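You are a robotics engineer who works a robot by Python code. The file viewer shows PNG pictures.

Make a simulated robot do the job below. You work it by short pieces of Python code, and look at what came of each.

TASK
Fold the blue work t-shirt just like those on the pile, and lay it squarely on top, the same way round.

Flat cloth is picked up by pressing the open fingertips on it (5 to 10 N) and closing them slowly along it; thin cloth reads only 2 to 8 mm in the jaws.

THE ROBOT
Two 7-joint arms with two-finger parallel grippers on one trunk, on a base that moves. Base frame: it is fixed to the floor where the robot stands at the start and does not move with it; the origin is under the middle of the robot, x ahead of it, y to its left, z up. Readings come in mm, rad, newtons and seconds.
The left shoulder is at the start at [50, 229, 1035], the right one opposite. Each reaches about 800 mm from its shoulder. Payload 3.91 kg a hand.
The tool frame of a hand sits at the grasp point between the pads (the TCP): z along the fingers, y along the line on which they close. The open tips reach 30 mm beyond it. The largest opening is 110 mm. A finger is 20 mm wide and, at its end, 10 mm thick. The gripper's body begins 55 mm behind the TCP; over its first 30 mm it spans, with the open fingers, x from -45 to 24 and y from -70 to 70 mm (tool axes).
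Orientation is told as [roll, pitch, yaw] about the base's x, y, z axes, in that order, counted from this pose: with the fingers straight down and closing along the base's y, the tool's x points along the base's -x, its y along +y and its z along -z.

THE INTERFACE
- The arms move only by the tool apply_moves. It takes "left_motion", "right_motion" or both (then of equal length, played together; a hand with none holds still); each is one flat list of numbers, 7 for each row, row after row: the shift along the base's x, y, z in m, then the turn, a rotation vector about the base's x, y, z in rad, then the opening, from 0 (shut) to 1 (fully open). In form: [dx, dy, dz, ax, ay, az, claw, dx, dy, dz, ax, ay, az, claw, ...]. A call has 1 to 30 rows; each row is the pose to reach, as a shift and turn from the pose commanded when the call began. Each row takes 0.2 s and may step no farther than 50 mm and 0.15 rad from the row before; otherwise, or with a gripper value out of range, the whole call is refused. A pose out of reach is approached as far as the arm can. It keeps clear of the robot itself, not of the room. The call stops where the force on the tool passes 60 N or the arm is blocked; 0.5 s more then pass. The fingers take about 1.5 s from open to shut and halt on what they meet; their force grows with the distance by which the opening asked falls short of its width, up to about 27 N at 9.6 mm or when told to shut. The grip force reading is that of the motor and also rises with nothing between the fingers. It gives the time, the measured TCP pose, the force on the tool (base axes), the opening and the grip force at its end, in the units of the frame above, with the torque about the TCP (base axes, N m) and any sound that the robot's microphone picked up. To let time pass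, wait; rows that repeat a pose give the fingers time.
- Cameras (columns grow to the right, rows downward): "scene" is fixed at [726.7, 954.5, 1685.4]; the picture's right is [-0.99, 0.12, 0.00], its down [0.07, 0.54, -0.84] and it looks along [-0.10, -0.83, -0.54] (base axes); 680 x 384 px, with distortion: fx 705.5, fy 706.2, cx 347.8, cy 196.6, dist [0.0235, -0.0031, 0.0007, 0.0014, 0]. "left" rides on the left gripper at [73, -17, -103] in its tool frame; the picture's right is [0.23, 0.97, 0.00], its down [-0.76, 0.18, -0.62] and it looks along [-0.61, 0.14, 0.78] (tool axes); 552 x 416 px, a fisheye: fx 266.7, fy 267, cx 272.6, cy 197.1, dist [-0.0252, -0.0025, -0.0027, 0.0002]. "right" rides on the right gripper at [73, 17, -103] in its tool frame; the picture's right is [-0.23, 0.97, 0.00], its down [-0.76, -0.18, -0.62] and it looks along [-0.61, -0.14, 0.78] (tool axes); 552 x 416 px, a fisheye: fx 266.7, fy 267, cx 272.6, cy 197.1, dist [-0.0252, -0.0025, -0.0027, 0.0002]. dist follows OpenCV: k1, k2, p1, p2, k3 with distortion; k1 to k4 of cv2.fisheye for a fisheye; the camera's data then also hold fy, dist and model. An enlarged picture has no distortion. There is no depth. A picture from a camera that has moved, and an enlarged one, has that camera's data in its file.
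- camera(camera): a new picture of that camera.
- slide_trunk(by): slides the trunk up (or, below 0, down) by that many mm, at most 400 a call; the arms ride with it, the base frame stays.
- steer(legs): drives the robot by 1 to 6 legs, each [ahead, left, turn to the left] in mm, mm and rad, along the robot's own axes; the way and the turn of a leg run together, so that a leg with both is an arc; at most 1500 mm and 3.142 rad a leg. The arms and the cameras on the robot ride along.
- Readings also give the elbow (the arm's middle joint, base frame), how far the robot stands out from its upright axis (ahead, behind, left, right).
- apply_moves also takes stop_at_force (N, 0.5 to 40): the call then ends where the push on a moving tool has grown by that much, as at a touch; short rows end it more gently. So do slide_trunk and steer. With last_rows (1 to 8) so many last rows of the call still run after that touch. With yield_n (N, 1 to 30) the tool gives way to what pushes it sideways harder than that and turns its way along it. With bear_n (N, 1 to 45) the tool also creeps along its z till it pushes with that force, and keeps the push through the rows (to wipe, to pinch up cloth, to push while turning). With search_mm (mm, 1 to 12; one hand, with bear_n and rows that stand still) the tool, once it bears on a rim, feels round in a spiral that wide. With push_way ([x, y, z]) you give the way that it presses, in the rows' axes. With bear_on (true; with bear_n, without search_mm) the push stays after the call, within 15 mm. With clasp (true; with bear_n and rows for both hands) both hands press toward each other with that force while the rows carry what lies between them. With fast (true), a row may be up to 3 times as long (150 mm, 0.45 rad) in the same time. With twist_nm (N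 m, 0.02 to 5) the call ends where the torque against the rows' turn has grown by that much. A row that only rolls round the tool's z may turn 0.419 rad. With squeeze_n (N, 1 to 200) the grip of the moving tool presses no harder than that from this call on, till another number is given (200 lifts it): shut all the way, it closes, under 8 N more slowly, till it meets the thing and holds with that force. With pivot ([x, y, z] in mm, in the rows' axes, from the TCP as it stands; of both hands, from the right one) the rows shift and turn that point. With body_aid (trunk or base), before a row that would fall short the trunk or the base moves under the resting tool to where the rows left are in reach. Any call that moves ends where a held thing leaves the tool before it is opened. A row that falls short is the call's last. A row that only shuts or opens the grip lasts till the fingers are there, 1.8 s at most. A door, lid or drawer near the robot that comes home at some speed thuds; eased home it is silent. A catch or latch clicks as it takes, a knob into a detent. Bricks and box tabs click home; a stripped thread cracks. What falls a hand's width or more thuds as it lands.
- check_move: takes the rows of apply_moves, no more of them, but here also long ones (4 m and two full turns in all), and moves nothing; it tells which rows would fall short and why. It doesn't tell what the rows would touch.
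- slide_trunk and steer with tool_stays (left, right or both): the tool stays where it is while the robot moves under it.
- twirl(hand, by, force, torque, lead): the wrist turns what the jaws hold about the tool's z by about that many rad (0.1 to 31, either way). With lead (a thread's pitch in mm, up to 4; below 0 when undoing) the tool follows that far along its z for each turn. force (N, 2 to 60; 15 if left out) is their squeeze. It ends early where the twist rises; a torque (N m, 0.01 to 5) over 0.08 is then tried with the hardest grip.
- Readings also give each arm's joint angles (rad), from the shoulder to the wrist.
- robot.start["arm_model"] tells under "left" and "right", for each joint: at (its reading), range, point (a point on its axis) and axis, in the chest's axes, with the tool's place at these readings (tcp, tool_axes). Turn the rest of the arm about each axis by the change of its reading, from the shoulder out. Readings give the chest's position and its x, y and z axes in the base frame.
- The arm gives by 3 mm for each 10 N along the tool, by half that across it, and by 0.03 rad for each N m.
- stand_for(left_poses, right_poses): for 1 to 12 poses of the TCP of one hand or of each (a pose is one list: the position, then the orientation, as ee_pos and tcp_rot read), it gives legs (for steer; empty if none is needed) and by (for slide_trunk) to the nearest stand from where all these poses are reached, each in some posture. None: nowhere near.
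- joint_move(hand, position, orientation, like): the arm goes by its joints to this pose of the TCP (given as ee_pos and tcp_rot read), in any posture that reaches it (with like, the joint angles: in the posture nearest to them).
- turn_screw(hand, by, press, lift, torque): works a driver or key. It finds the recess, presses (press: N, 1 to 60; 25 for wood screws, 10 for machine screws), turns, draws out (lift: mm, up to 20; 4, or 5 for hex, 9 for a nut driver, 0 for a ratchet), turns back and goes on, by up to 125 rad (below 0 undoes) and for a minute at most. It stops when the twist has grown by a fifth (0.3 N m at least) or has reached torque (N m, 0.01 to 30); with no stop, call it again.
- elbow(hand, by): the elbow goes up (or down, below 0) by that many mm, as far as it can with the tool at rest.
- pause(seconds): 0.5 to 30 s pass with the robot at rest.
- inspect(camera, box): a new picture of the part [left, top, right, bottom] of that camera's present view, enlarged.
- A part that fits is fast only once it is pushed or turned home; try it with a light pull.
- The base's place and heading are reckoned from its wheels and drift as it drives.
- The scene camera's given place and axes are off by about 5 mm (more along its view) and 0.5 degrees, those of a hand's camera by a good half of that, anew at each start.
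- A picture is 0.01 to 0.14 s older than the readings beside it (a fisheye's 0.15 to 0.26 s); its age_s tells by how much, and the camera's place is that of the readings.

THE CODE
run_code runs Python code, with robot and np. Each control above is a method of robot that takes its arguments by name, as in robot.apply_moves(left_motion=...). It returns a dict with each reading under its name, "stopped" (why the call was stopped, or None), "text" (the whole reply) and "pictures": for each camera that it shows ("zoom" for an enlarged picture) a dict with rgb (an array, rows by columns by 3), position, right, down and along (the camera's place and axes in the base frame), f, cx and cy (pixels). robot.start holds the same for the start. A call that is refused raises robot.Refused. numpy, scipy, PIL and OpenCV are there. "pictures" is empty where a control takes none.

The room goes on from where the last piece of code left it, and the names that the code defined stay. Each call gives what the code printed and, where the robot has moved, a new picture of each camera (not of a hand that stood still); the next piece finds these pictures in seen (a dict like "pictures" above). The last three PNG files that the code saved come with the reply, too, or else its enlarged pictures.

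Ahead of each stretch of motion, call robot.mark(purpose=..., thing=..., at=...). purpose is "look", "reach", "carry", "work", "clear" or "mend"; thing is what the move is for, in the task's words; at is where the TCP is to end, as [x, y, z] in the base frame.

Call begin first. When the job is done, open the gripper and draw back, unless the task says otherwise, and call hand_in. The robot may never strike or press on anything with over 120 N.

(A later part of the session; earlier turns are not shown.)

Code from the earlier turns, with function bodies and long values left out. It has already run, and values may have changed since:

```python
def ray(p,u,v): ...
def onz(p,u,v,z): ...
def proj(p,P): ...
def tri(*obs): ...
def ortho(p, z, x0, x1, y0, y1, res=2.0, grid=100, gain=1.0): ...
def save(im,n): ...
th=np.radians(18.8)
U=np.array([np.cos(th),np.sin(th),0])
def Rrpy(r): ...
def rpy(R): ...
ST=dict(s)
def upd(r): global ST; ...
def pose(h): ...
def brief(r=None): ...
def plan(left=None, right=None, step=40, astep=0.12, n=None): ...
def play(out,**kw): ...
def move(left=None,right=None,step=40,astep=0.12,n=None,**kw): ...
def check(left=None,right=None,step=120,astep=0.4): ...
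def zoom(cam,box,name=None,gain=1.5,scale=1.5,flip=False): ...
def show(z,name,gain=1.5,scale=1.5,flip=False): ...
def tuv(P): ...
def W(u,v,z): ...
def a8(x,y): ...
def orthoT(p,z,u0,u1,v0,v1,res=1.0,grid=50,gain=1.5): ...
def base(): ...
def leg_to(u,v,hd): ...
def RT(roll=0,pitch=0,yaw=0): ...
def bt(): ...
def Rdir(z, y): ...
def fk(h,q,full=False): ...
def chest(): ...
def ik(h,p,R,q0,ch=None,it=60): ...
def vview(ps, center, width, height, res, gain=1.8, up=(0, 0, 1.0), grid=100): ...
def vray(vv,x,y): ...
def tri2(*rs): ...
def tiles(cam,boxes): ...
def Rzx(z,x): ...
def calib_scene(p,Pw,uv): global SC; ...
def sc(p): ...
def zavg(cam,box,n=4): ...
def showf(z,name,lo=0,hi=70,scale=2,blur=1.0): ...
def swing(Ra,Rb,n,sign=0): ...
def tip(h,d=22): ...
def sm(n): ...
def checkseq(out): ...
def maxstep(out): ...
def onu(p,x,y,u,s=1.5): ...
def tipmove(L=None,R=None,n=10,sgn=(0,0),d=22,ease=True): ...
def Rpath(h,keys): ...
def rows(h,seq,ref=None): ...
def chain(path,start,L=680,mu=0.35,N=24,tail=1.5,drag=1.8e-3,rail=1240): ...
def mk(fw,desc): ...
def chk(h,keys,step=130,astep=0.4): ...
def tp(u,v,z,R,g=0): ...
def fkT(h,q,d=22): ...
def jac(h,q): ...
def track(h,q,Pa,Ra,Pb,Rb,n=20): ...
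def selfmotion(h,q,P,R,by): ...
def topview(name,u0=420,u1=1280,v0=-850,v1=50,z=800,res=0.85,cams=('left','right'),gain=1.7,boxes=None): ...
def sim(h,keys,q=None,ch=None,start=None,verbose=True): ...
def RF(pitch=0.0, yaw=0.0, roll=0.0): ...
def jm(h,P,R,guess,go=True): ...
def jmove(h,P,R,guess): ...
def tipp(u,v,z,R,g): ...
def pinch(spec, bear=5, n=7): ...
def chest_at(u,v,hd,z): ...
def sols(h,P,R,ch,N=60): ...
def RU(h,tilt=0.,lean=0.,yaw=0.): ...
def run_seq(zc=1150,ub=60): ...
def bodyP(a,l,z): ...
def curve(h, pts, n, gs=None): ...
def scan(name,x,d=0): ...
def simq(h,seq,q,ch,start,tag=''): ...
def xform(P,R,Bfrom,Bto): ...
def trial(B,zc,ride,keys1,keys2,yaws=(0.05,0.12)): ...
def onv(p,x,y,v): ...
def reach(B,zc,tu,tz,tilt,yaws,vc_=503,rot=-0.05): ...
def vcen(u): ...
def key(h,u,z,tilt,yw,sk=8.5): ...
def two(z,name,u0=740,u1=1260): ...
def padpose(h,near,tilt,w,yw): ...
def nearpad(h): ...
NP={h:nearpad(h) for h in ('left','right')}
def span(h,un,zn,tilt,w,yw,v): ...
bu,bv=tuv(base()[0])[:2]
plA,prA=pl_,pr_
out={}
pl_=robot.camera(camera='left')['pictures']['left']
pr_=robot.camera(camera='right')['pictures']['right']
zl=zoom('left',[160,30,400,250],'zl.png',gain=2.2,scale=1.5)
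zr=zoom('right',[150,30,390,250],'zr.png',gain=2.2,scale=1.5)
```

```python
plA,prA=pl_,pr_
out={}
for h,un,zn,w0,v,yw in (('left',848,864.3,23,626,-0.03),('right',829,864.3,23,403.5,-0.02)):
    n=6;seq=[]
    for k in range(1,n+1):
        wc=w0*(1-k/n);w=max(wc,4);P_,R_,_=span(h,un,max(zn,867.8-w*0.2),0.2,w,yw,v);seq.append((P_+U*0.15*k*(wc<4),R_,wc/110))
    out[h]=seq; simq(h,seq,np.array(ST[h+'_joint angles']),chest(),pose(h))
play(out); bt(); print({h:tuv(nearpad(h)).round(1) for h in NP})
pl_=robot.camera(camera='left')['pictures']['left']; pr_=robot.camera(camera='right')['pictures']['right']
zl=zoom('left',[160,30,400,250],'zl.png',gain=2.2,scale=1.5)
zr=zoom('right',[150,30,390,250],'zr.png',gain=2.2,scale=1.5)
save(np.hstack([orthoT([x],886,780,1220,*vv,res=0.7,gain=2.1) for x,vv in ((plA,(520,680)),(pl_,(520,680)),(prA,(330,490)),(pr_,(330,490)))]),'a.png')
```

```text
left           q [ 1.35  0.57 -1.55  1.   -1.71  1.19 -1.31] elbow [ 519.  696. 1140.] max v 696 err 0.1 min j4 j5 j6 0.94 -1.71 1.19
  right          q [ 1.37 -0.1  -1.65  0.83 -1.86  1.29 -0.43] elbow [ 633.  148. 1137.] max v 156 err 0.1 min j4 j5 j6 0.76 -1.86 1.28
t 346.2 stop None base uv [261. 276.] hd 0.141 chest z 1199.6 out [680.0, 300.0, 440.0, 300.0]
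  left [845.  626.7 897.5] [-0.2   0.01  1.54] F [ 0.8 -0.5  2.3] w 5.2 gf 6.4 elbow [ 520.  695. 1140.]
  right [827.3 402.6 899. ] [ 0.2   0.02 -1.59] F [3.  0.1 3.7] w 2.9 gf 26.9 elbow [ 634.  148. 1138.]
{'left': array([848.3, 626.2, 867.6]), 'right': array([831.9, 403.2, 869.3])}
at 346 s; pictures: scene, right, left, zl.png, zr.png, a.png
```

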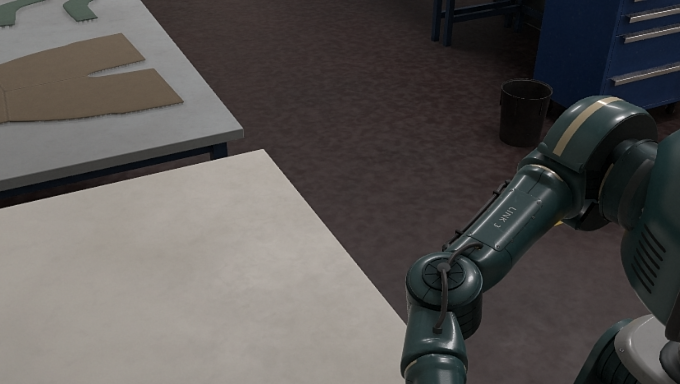

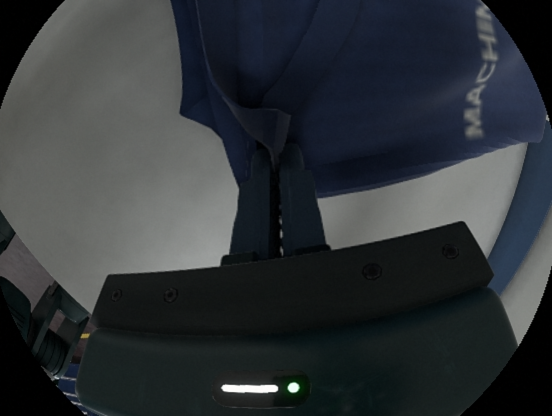

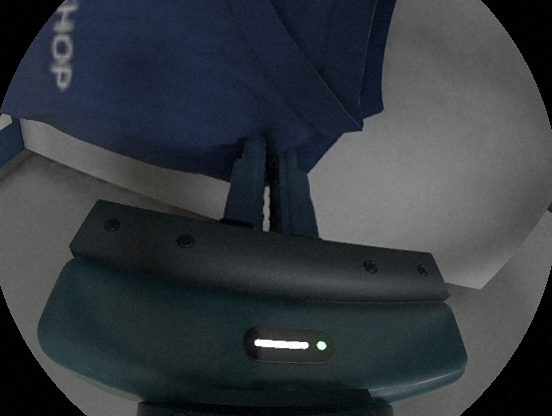

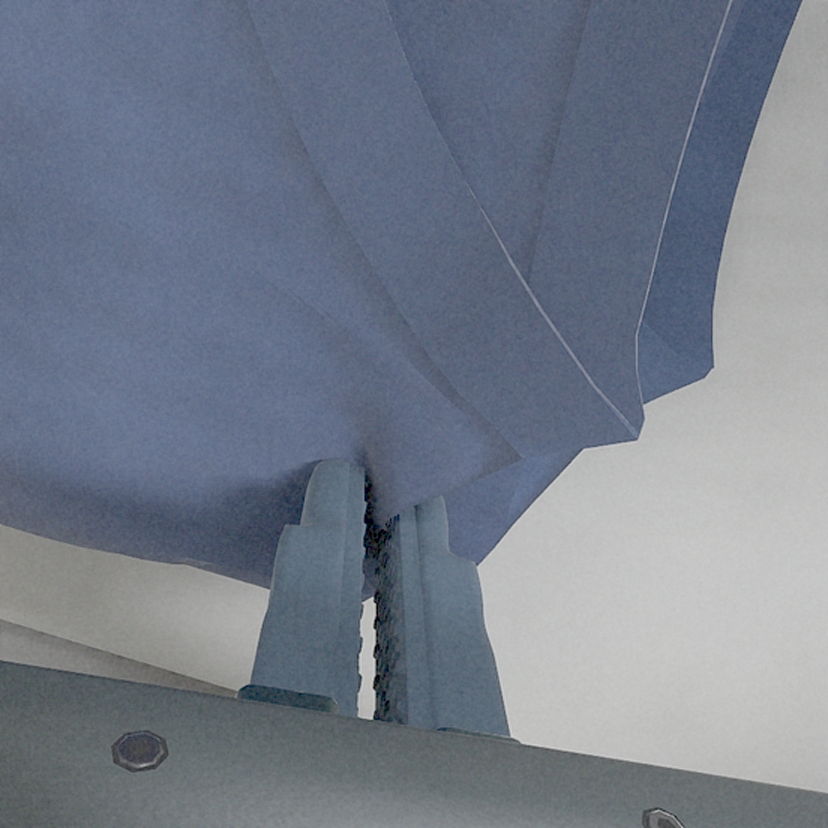

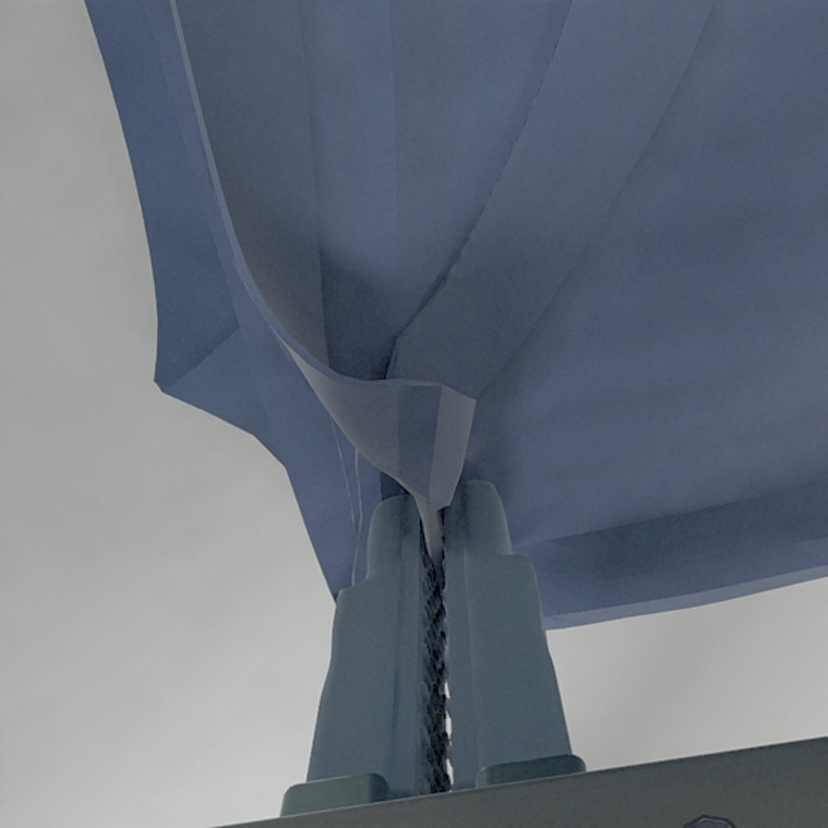

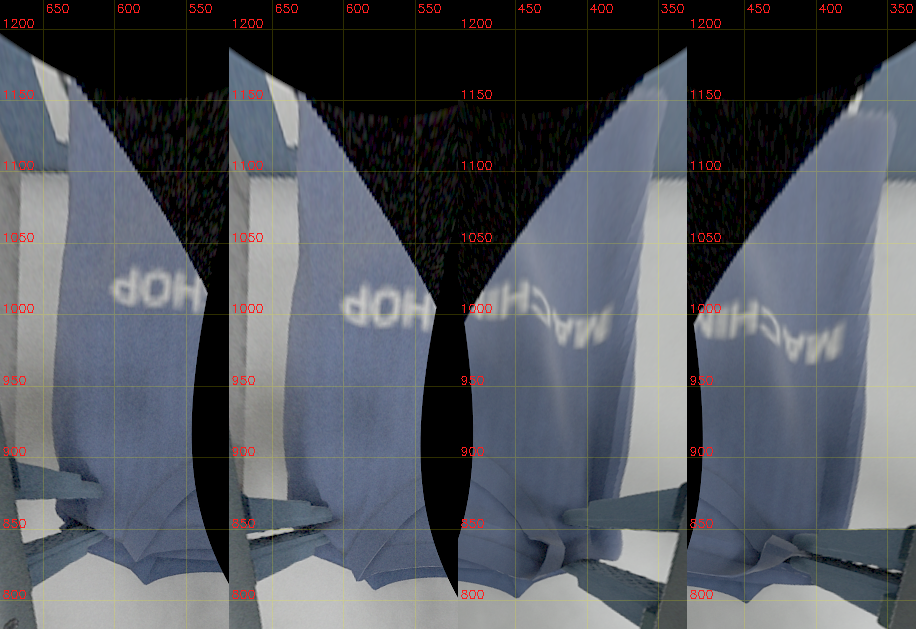

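```python
out={}
for h,uf,un1,v,yw,tl0,tl1 in (('left',842,808,626,-0.03,0.15,0.07),('right',834,792,403,-0.02,0.22,0.24)):
    seq=curve(h,[(uf-2,v,875,RU(h,tl0,0.02,yw))],3); n=5
    for k in range(1,n+1):
        f=k/n;w=5+(uf-un1-5)*f;tl=tl0+(tl1-tl0)*f
        seq.append(span(h,uf-w*np.cos(tl),875.5+2*f-w*np.sin(tl),tl,w,yw,v))
    out[h]=seq; simq(h,seq,np.array(ST[h+'_joint angles']),chest(),pose(h))
if checkseq(out):
    play(out); bt(); print({h:tuv(nearpad(h)).round(1) for h in NP})
    pl_=robot.camera(camera='left')['pictures']['left']; pr_=robot.camera(camera='right')['pictures']['right']
    zl=zoom('left',[160,30,400,250],'zl.png',gain=2.2,scale=1.5)
    zr=zoom('right',[150,30,390,250],'zr.png',gain=2.2,scale=1.5)
    save(np.hstack([orthoT([pl_,zl],876,760,920,540,690,res=0.3,grid=10,gain=2.1),orthoT([pr_,zr],876,760,920,335,485,res=0.3,grid=10,gain=2.1)]),'a.png')
```

```text
left           q [ 1.37  0.57 -1.56  1.   -1.66  1.33 -1.31] elbow [ 521.  696. 1147.] max v 698 err 0.0 min j4 j5 j6 1.0 -1.71 1.2
  right          q [ 1.38 -0.04 -1.67  1.01 -1.91  1.3  -0.29] elbow [ 639.  130. 1141.] max v 147 err 0.0 min j4 j5 j6 0.83 -1.91 1.29
every row is in reach
t 348.5 stop None base uv [261. 276.] hd 0.141 chest z 1199.6 out [660.0, 300.0, 440.0, 300.0]
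  left [822.8 626.3 905.1] [-0.07  0.02  1.54] F [-0.7 -0.4 -0.2] w 33.8 gf 0.0 elbow [ 521.  695. 1146.]
  right [804.3 402.2 900. ] [ 0.23  0.01 -1.58] F [0.5 0.3 0.4] w 42.0 gf 0.5 elbow [ 638.  131. 1140.]
{'left': array([808.1, 626.1, 874. ]), 'right': array([790.8, 402.9, 866. ])}
at 349 s; pictures: scene, right, left, zl.png, zr.png, a.png
```

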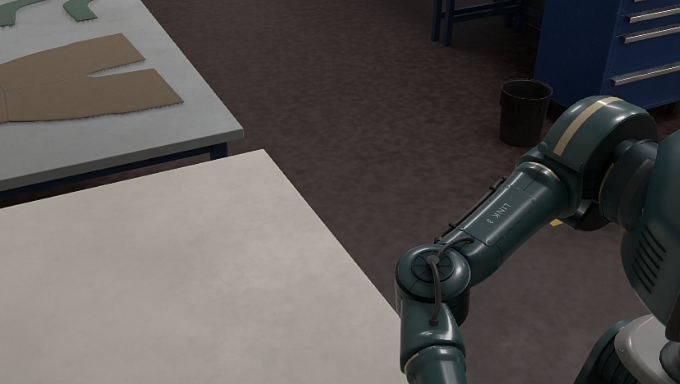

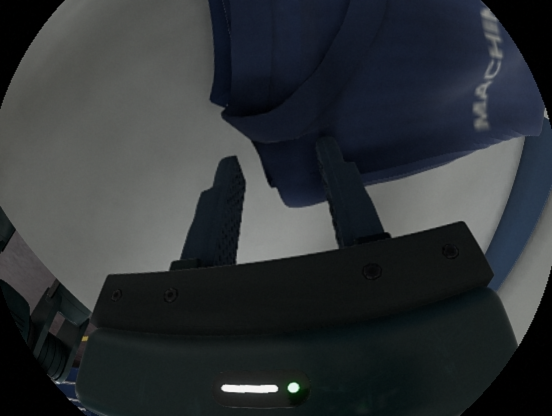

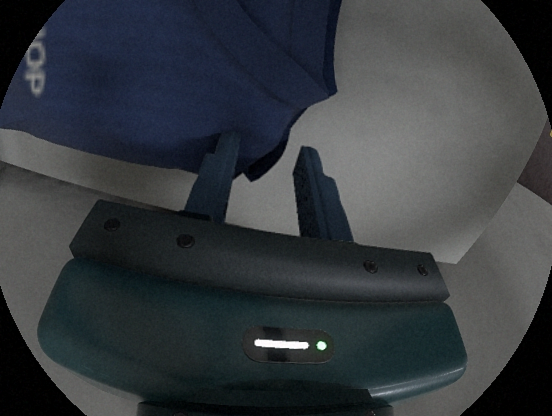

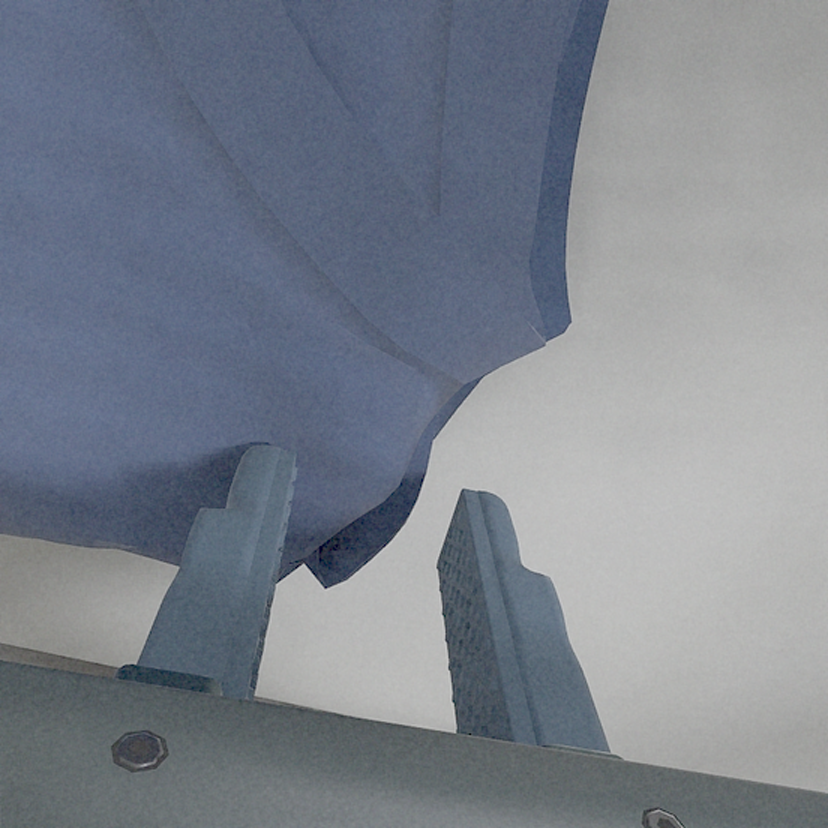

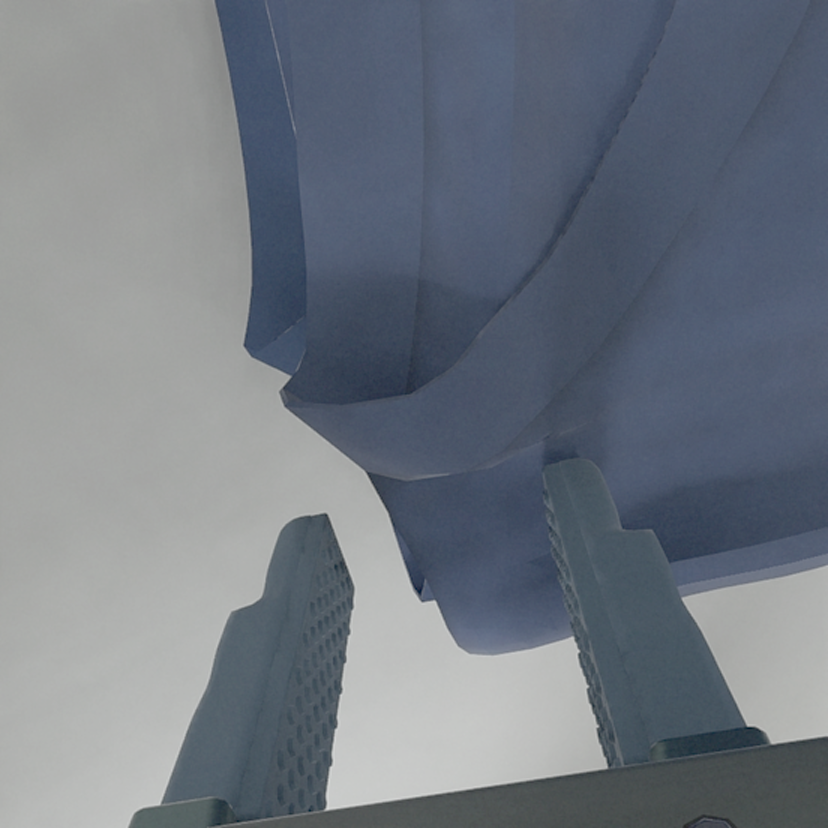

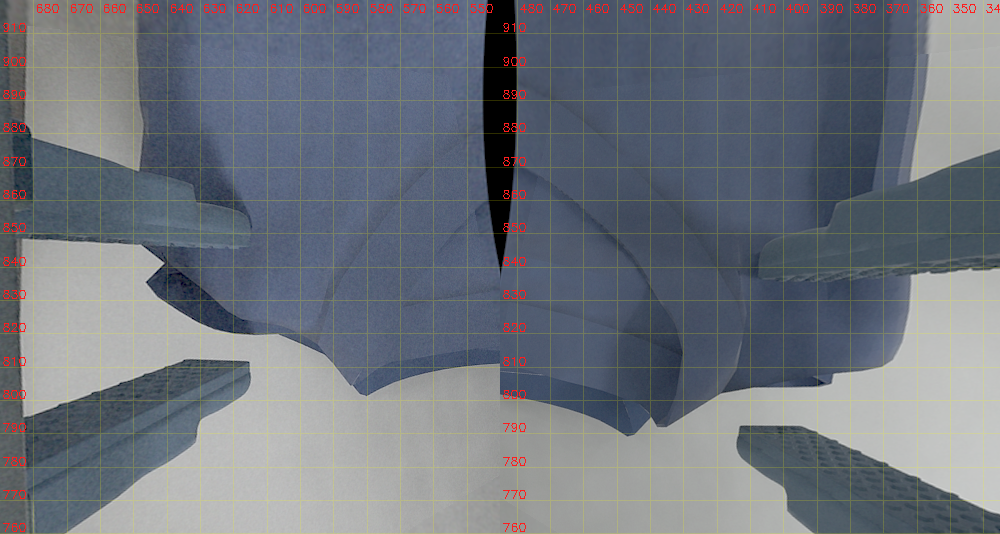

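```python
robot.mark(purpose='clear',thing='folded blue t-shirt on the pile',at=W(870,490,1030).round().tolist())
out={'left':curve('left',[(829,624,905,RU('left',0.07,0.02,-0.03)),(885,605,1005,RU('left',0.28,0.04,-0.02))],7,gs=[0.35,0.45]),
     'right':curve('right',[(810,401,902,RU('right',0.2,0.02,-0.02)),(850,375,1005,RU('right',0.28,0.04,0.0))],7,gs=[0.4,0.45])}
for h in out: simq(h,out[h],np.array(ST[h+'_joint angles']),chest(),pose(h))
if checkseq(out):
    play(out); bt()
    pl_=robot.camera(camera='left')['pictures']['left']; pr_=robot.camera(camera='right')['pictures']['right']
    zl=zoom('left',[60,0,360,200],'zl.png',gain=2.2,scale=1.6)
    zr=zoom('right',[200,0,500,200],'zr.png',gain=2.2,scale=1.6)
    save(np.hstack([orthoT([pl_,zl],882,750,1220,330,700,res=0.65,gain=2.1),orthoT([pr_,zr],882,750,1220,300,670,res=0.65,gain=2.1)]),'a.png')
```

```text
left           q [ 1.56  0.53 -1.48  0.99 -1.67  1.36 -1.28] elbow [ 533.  687. 1198.] max v 702 err 0.1 min j4 j5 j6 0.99 -1.67 1.34
  right          q [ 1.6   0.07 -1.55  1.08 -1.8   1.45 -0.41] elbow [ 651.   99. 1208.] max v 129 err 0.1 min j4 j5 j6 1.02 -1.89 1.32
every row is in reach
t 350.5 stop None base uv [261. 276.] hd 0.141 chest z 1199.6 out [700.0, 300.0, 430.0, 300.0]
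  left [ 877.6  605.9 1033.8] [-0.28  0.04  1.54] F [-0.7 -0.2 -0.8] w 47.9 gf 0.1 elbow [ 533.  686. 1197.]
  right [ 842.3  374.  1033.6] [ 0.28  0.04 -1.56] F [ 0.1  0.4 -0.1] w 48.1 gf 0.0 elbow [ 651.  100. 1208.]
at 350 s; pictures: scene, right, left, zl.png, zr.png, a.png
```

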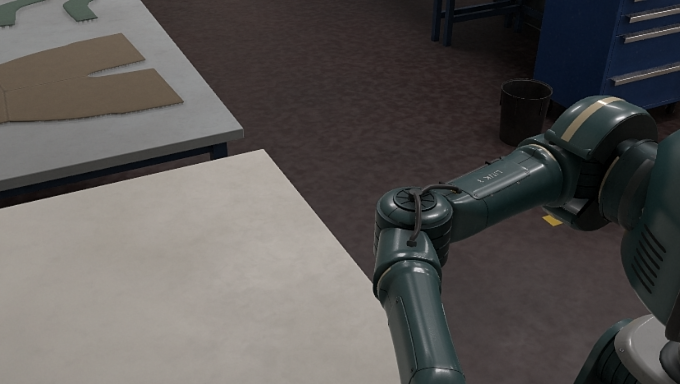

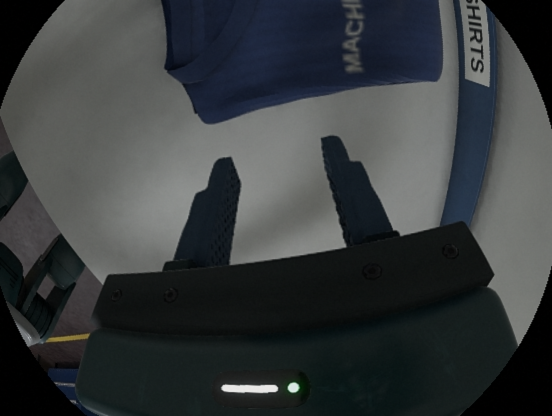

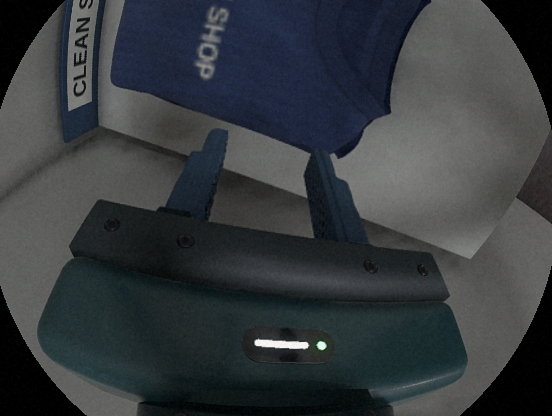

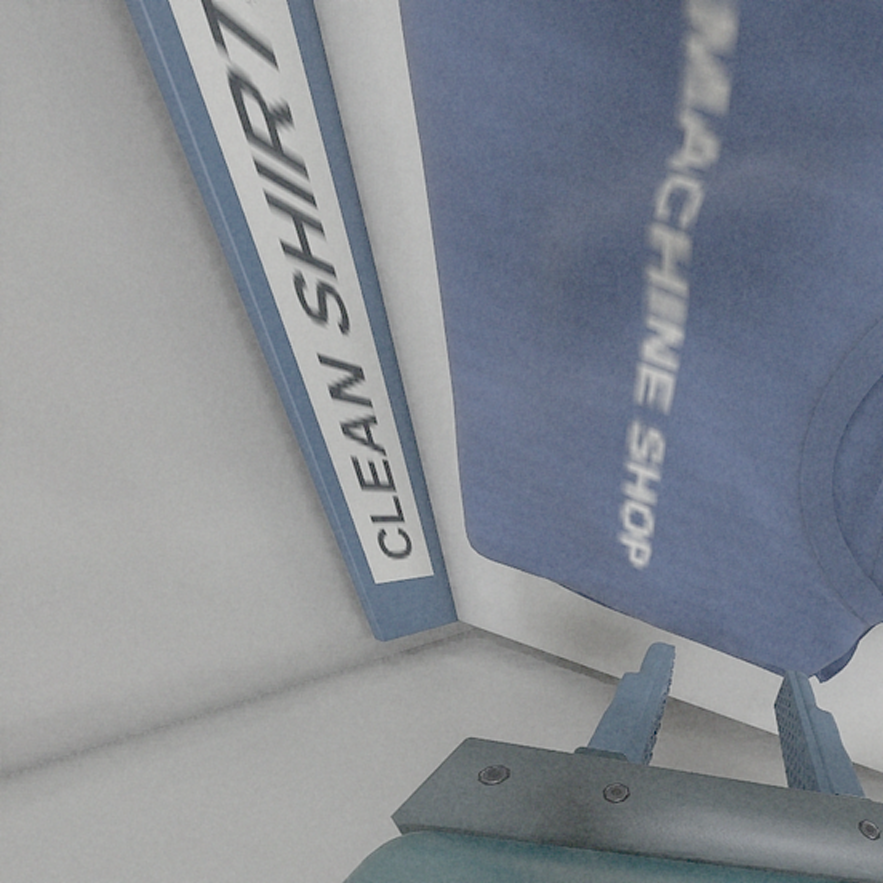

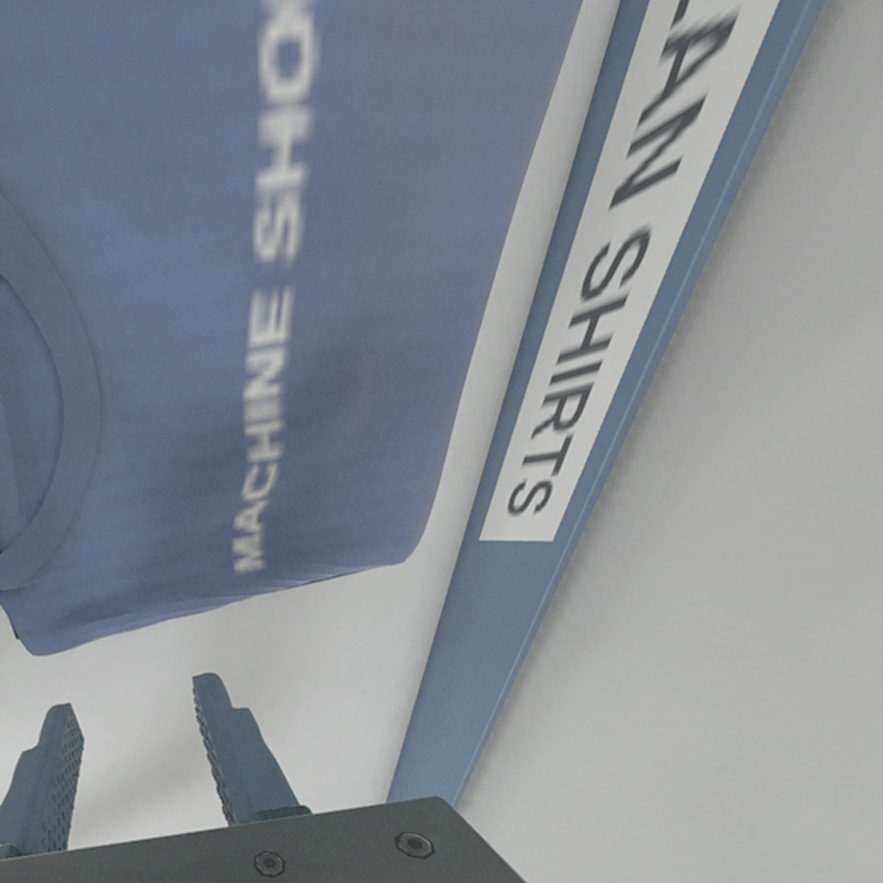

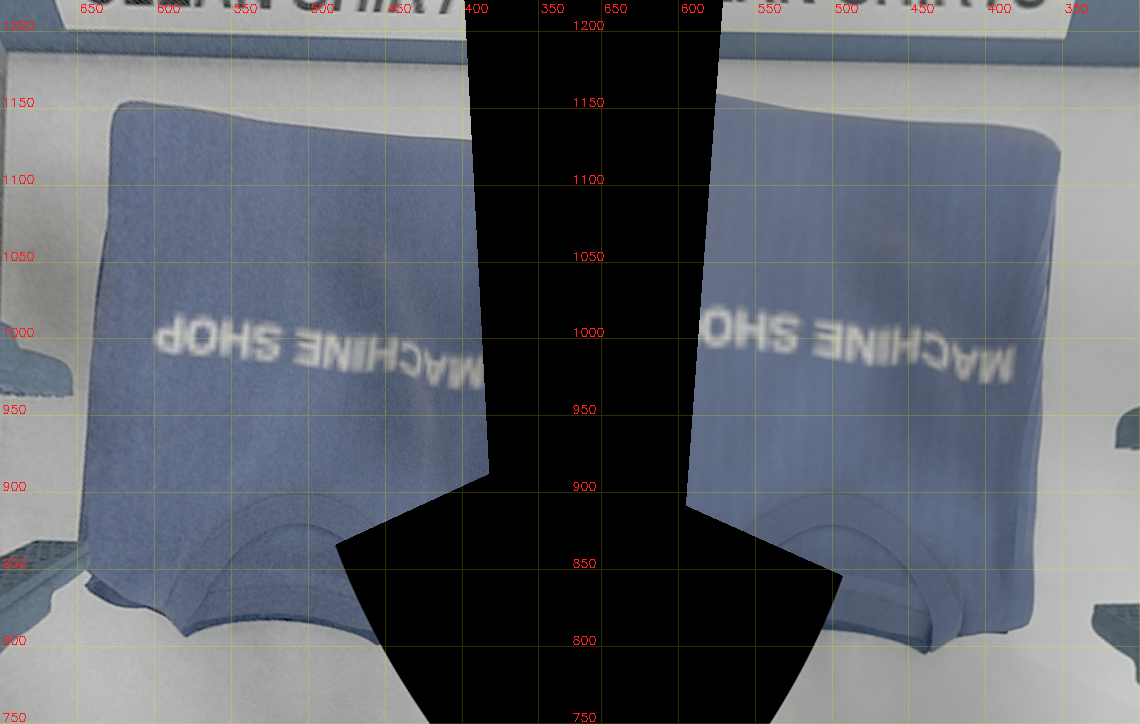

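```python
bu,bv=tuv(base()[0])[:2]
robot.mark(purpose='clear',thing='step back from the pile',at=W(640,400,1034).round().tolist())
upd(robot.steer(legs=[leg_to(bu-230,bv-200,base()[1]-th)])); bt()
pl_=robot.camera(camera='left')['pictures']['left']; pr_=robot.camera(camera='right')['pictures']['right']
pts=np.array([W(u,v,z) for u in (790,1170) for v in (350,660) for z in (800,890)])
for cam,pc in (('left',pl_),('right',pr_)):
    xy=proj(pc,pts);print(cam,xy.round().tolist())
show(pl_,'l.png',gain=2.0,scale=1.5)
```

```text
t 352.7 stop None base uv [38. 74.] hd 0.139 chest z 1199.7 out [700.0, 300.0, 430.0, 300.0]
  left [ 655.1  405.2 1033.3] [-0.28  0.04  1.53] F [-1.  -0.1 -0.7] w 47.9 gf 0.1 elbow [ 311.  488. 1197.]
  right [ 618.9  172.2 1032.8] [ 0.28  0.04 -1.57] F [0.6 0.2 0.1] w 48.1 gf 0.1 elbow [ 425. -102. 1208.]
left [[231.0, 36.0], [197.0, 35.0], [209.0, 216.0], [185.0, 248.0], [71.0, 35.0], [37.0, 43.0], [78.0, 162.0], [52.0, 180.0]]
right [[315.0, -49.0], [350.0, -69.0], [-1000.0, -1000.0], [-1000.0, -1000.0], [472.0, -24.0], [505.0, -21.0], [-1000.0, -1000.0], [-1000.0, -1000.0]]
at 353 s; pictures: scene, right, left, l.png
```

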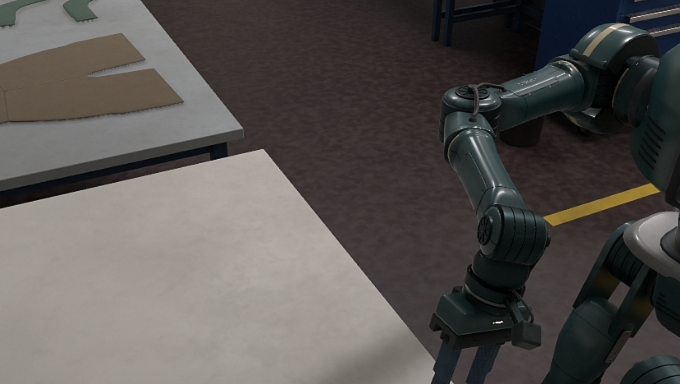

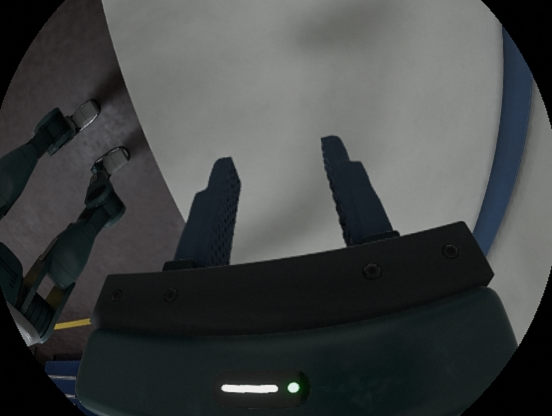

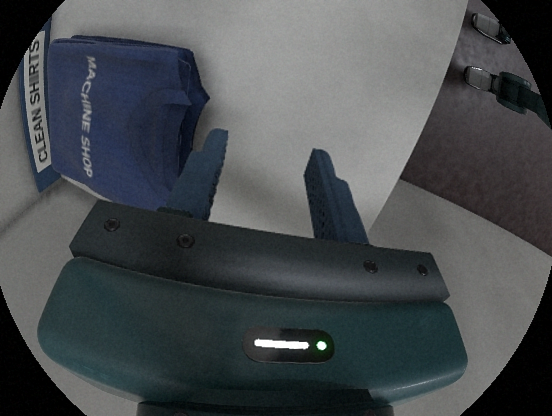

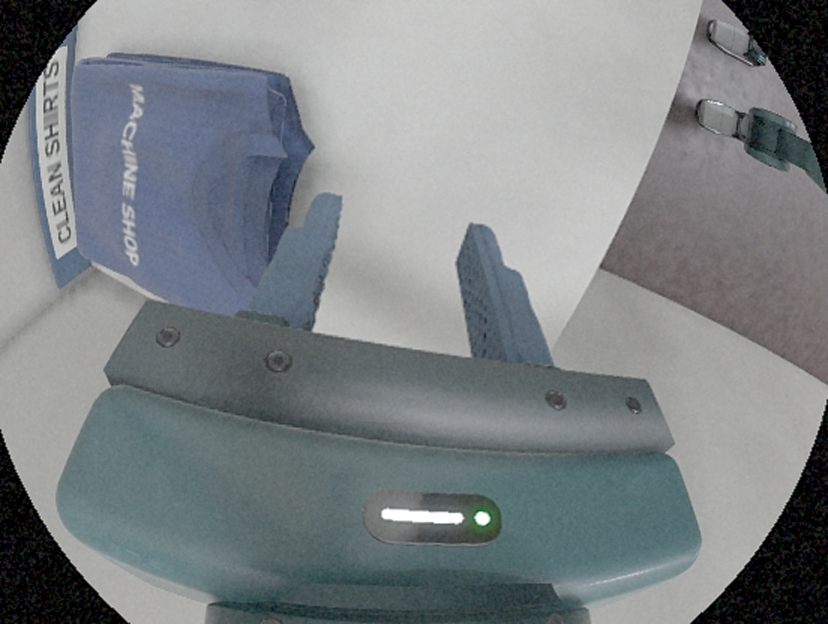

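```python
z1=zoom('left',[40,20,240,220],'z1.png',gain=2.2,scale=1.7)
z2=zoom('left',[130,30,230,130],'z2.png',gain=2.4,scale=1.5)
save(orthoT([pl_,z1],882,720,1260,280,760,res=0.65,gain=2.1),'a.png')
```

```text
at 353 s; pictures: z1.png, z2.png, a.png
```

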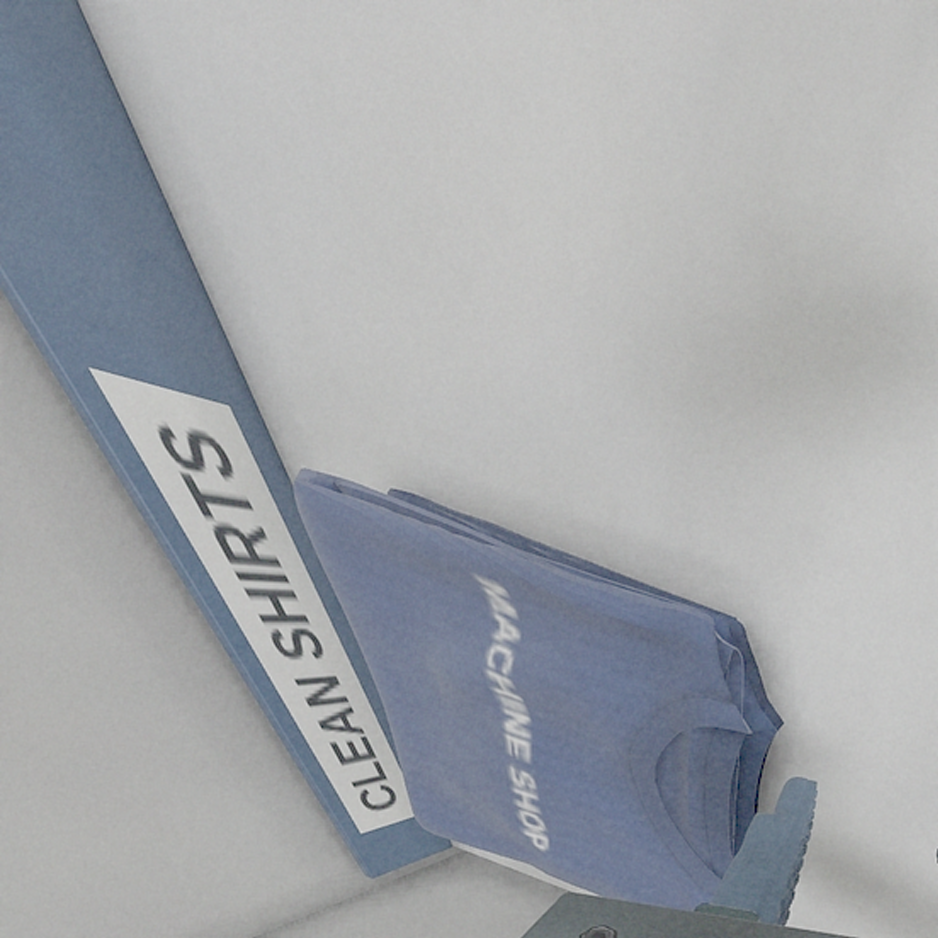

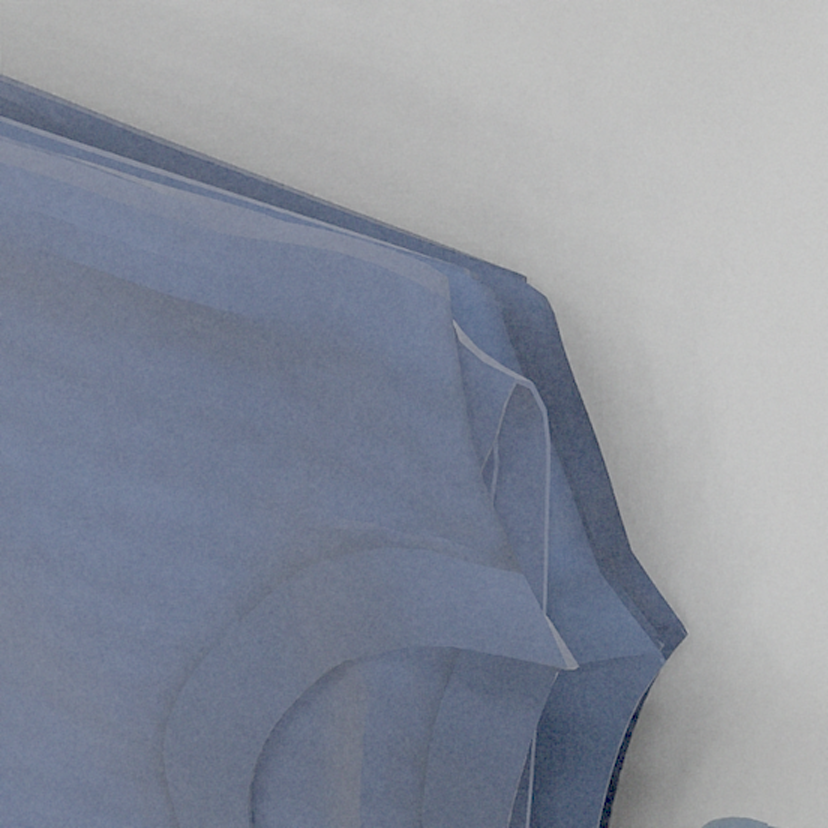

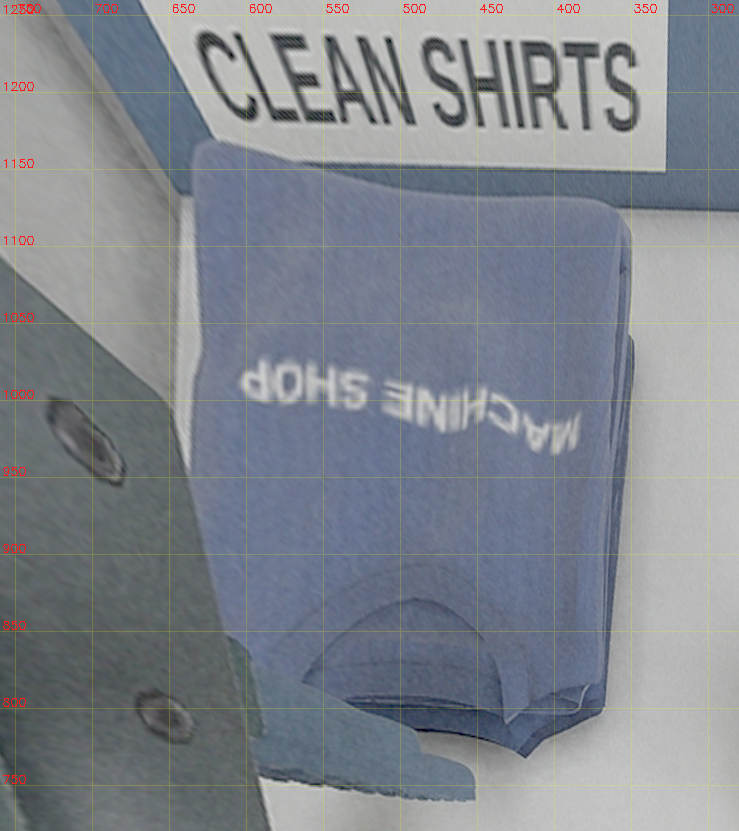

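Request:
hand_in()

```text
Handed in.
```

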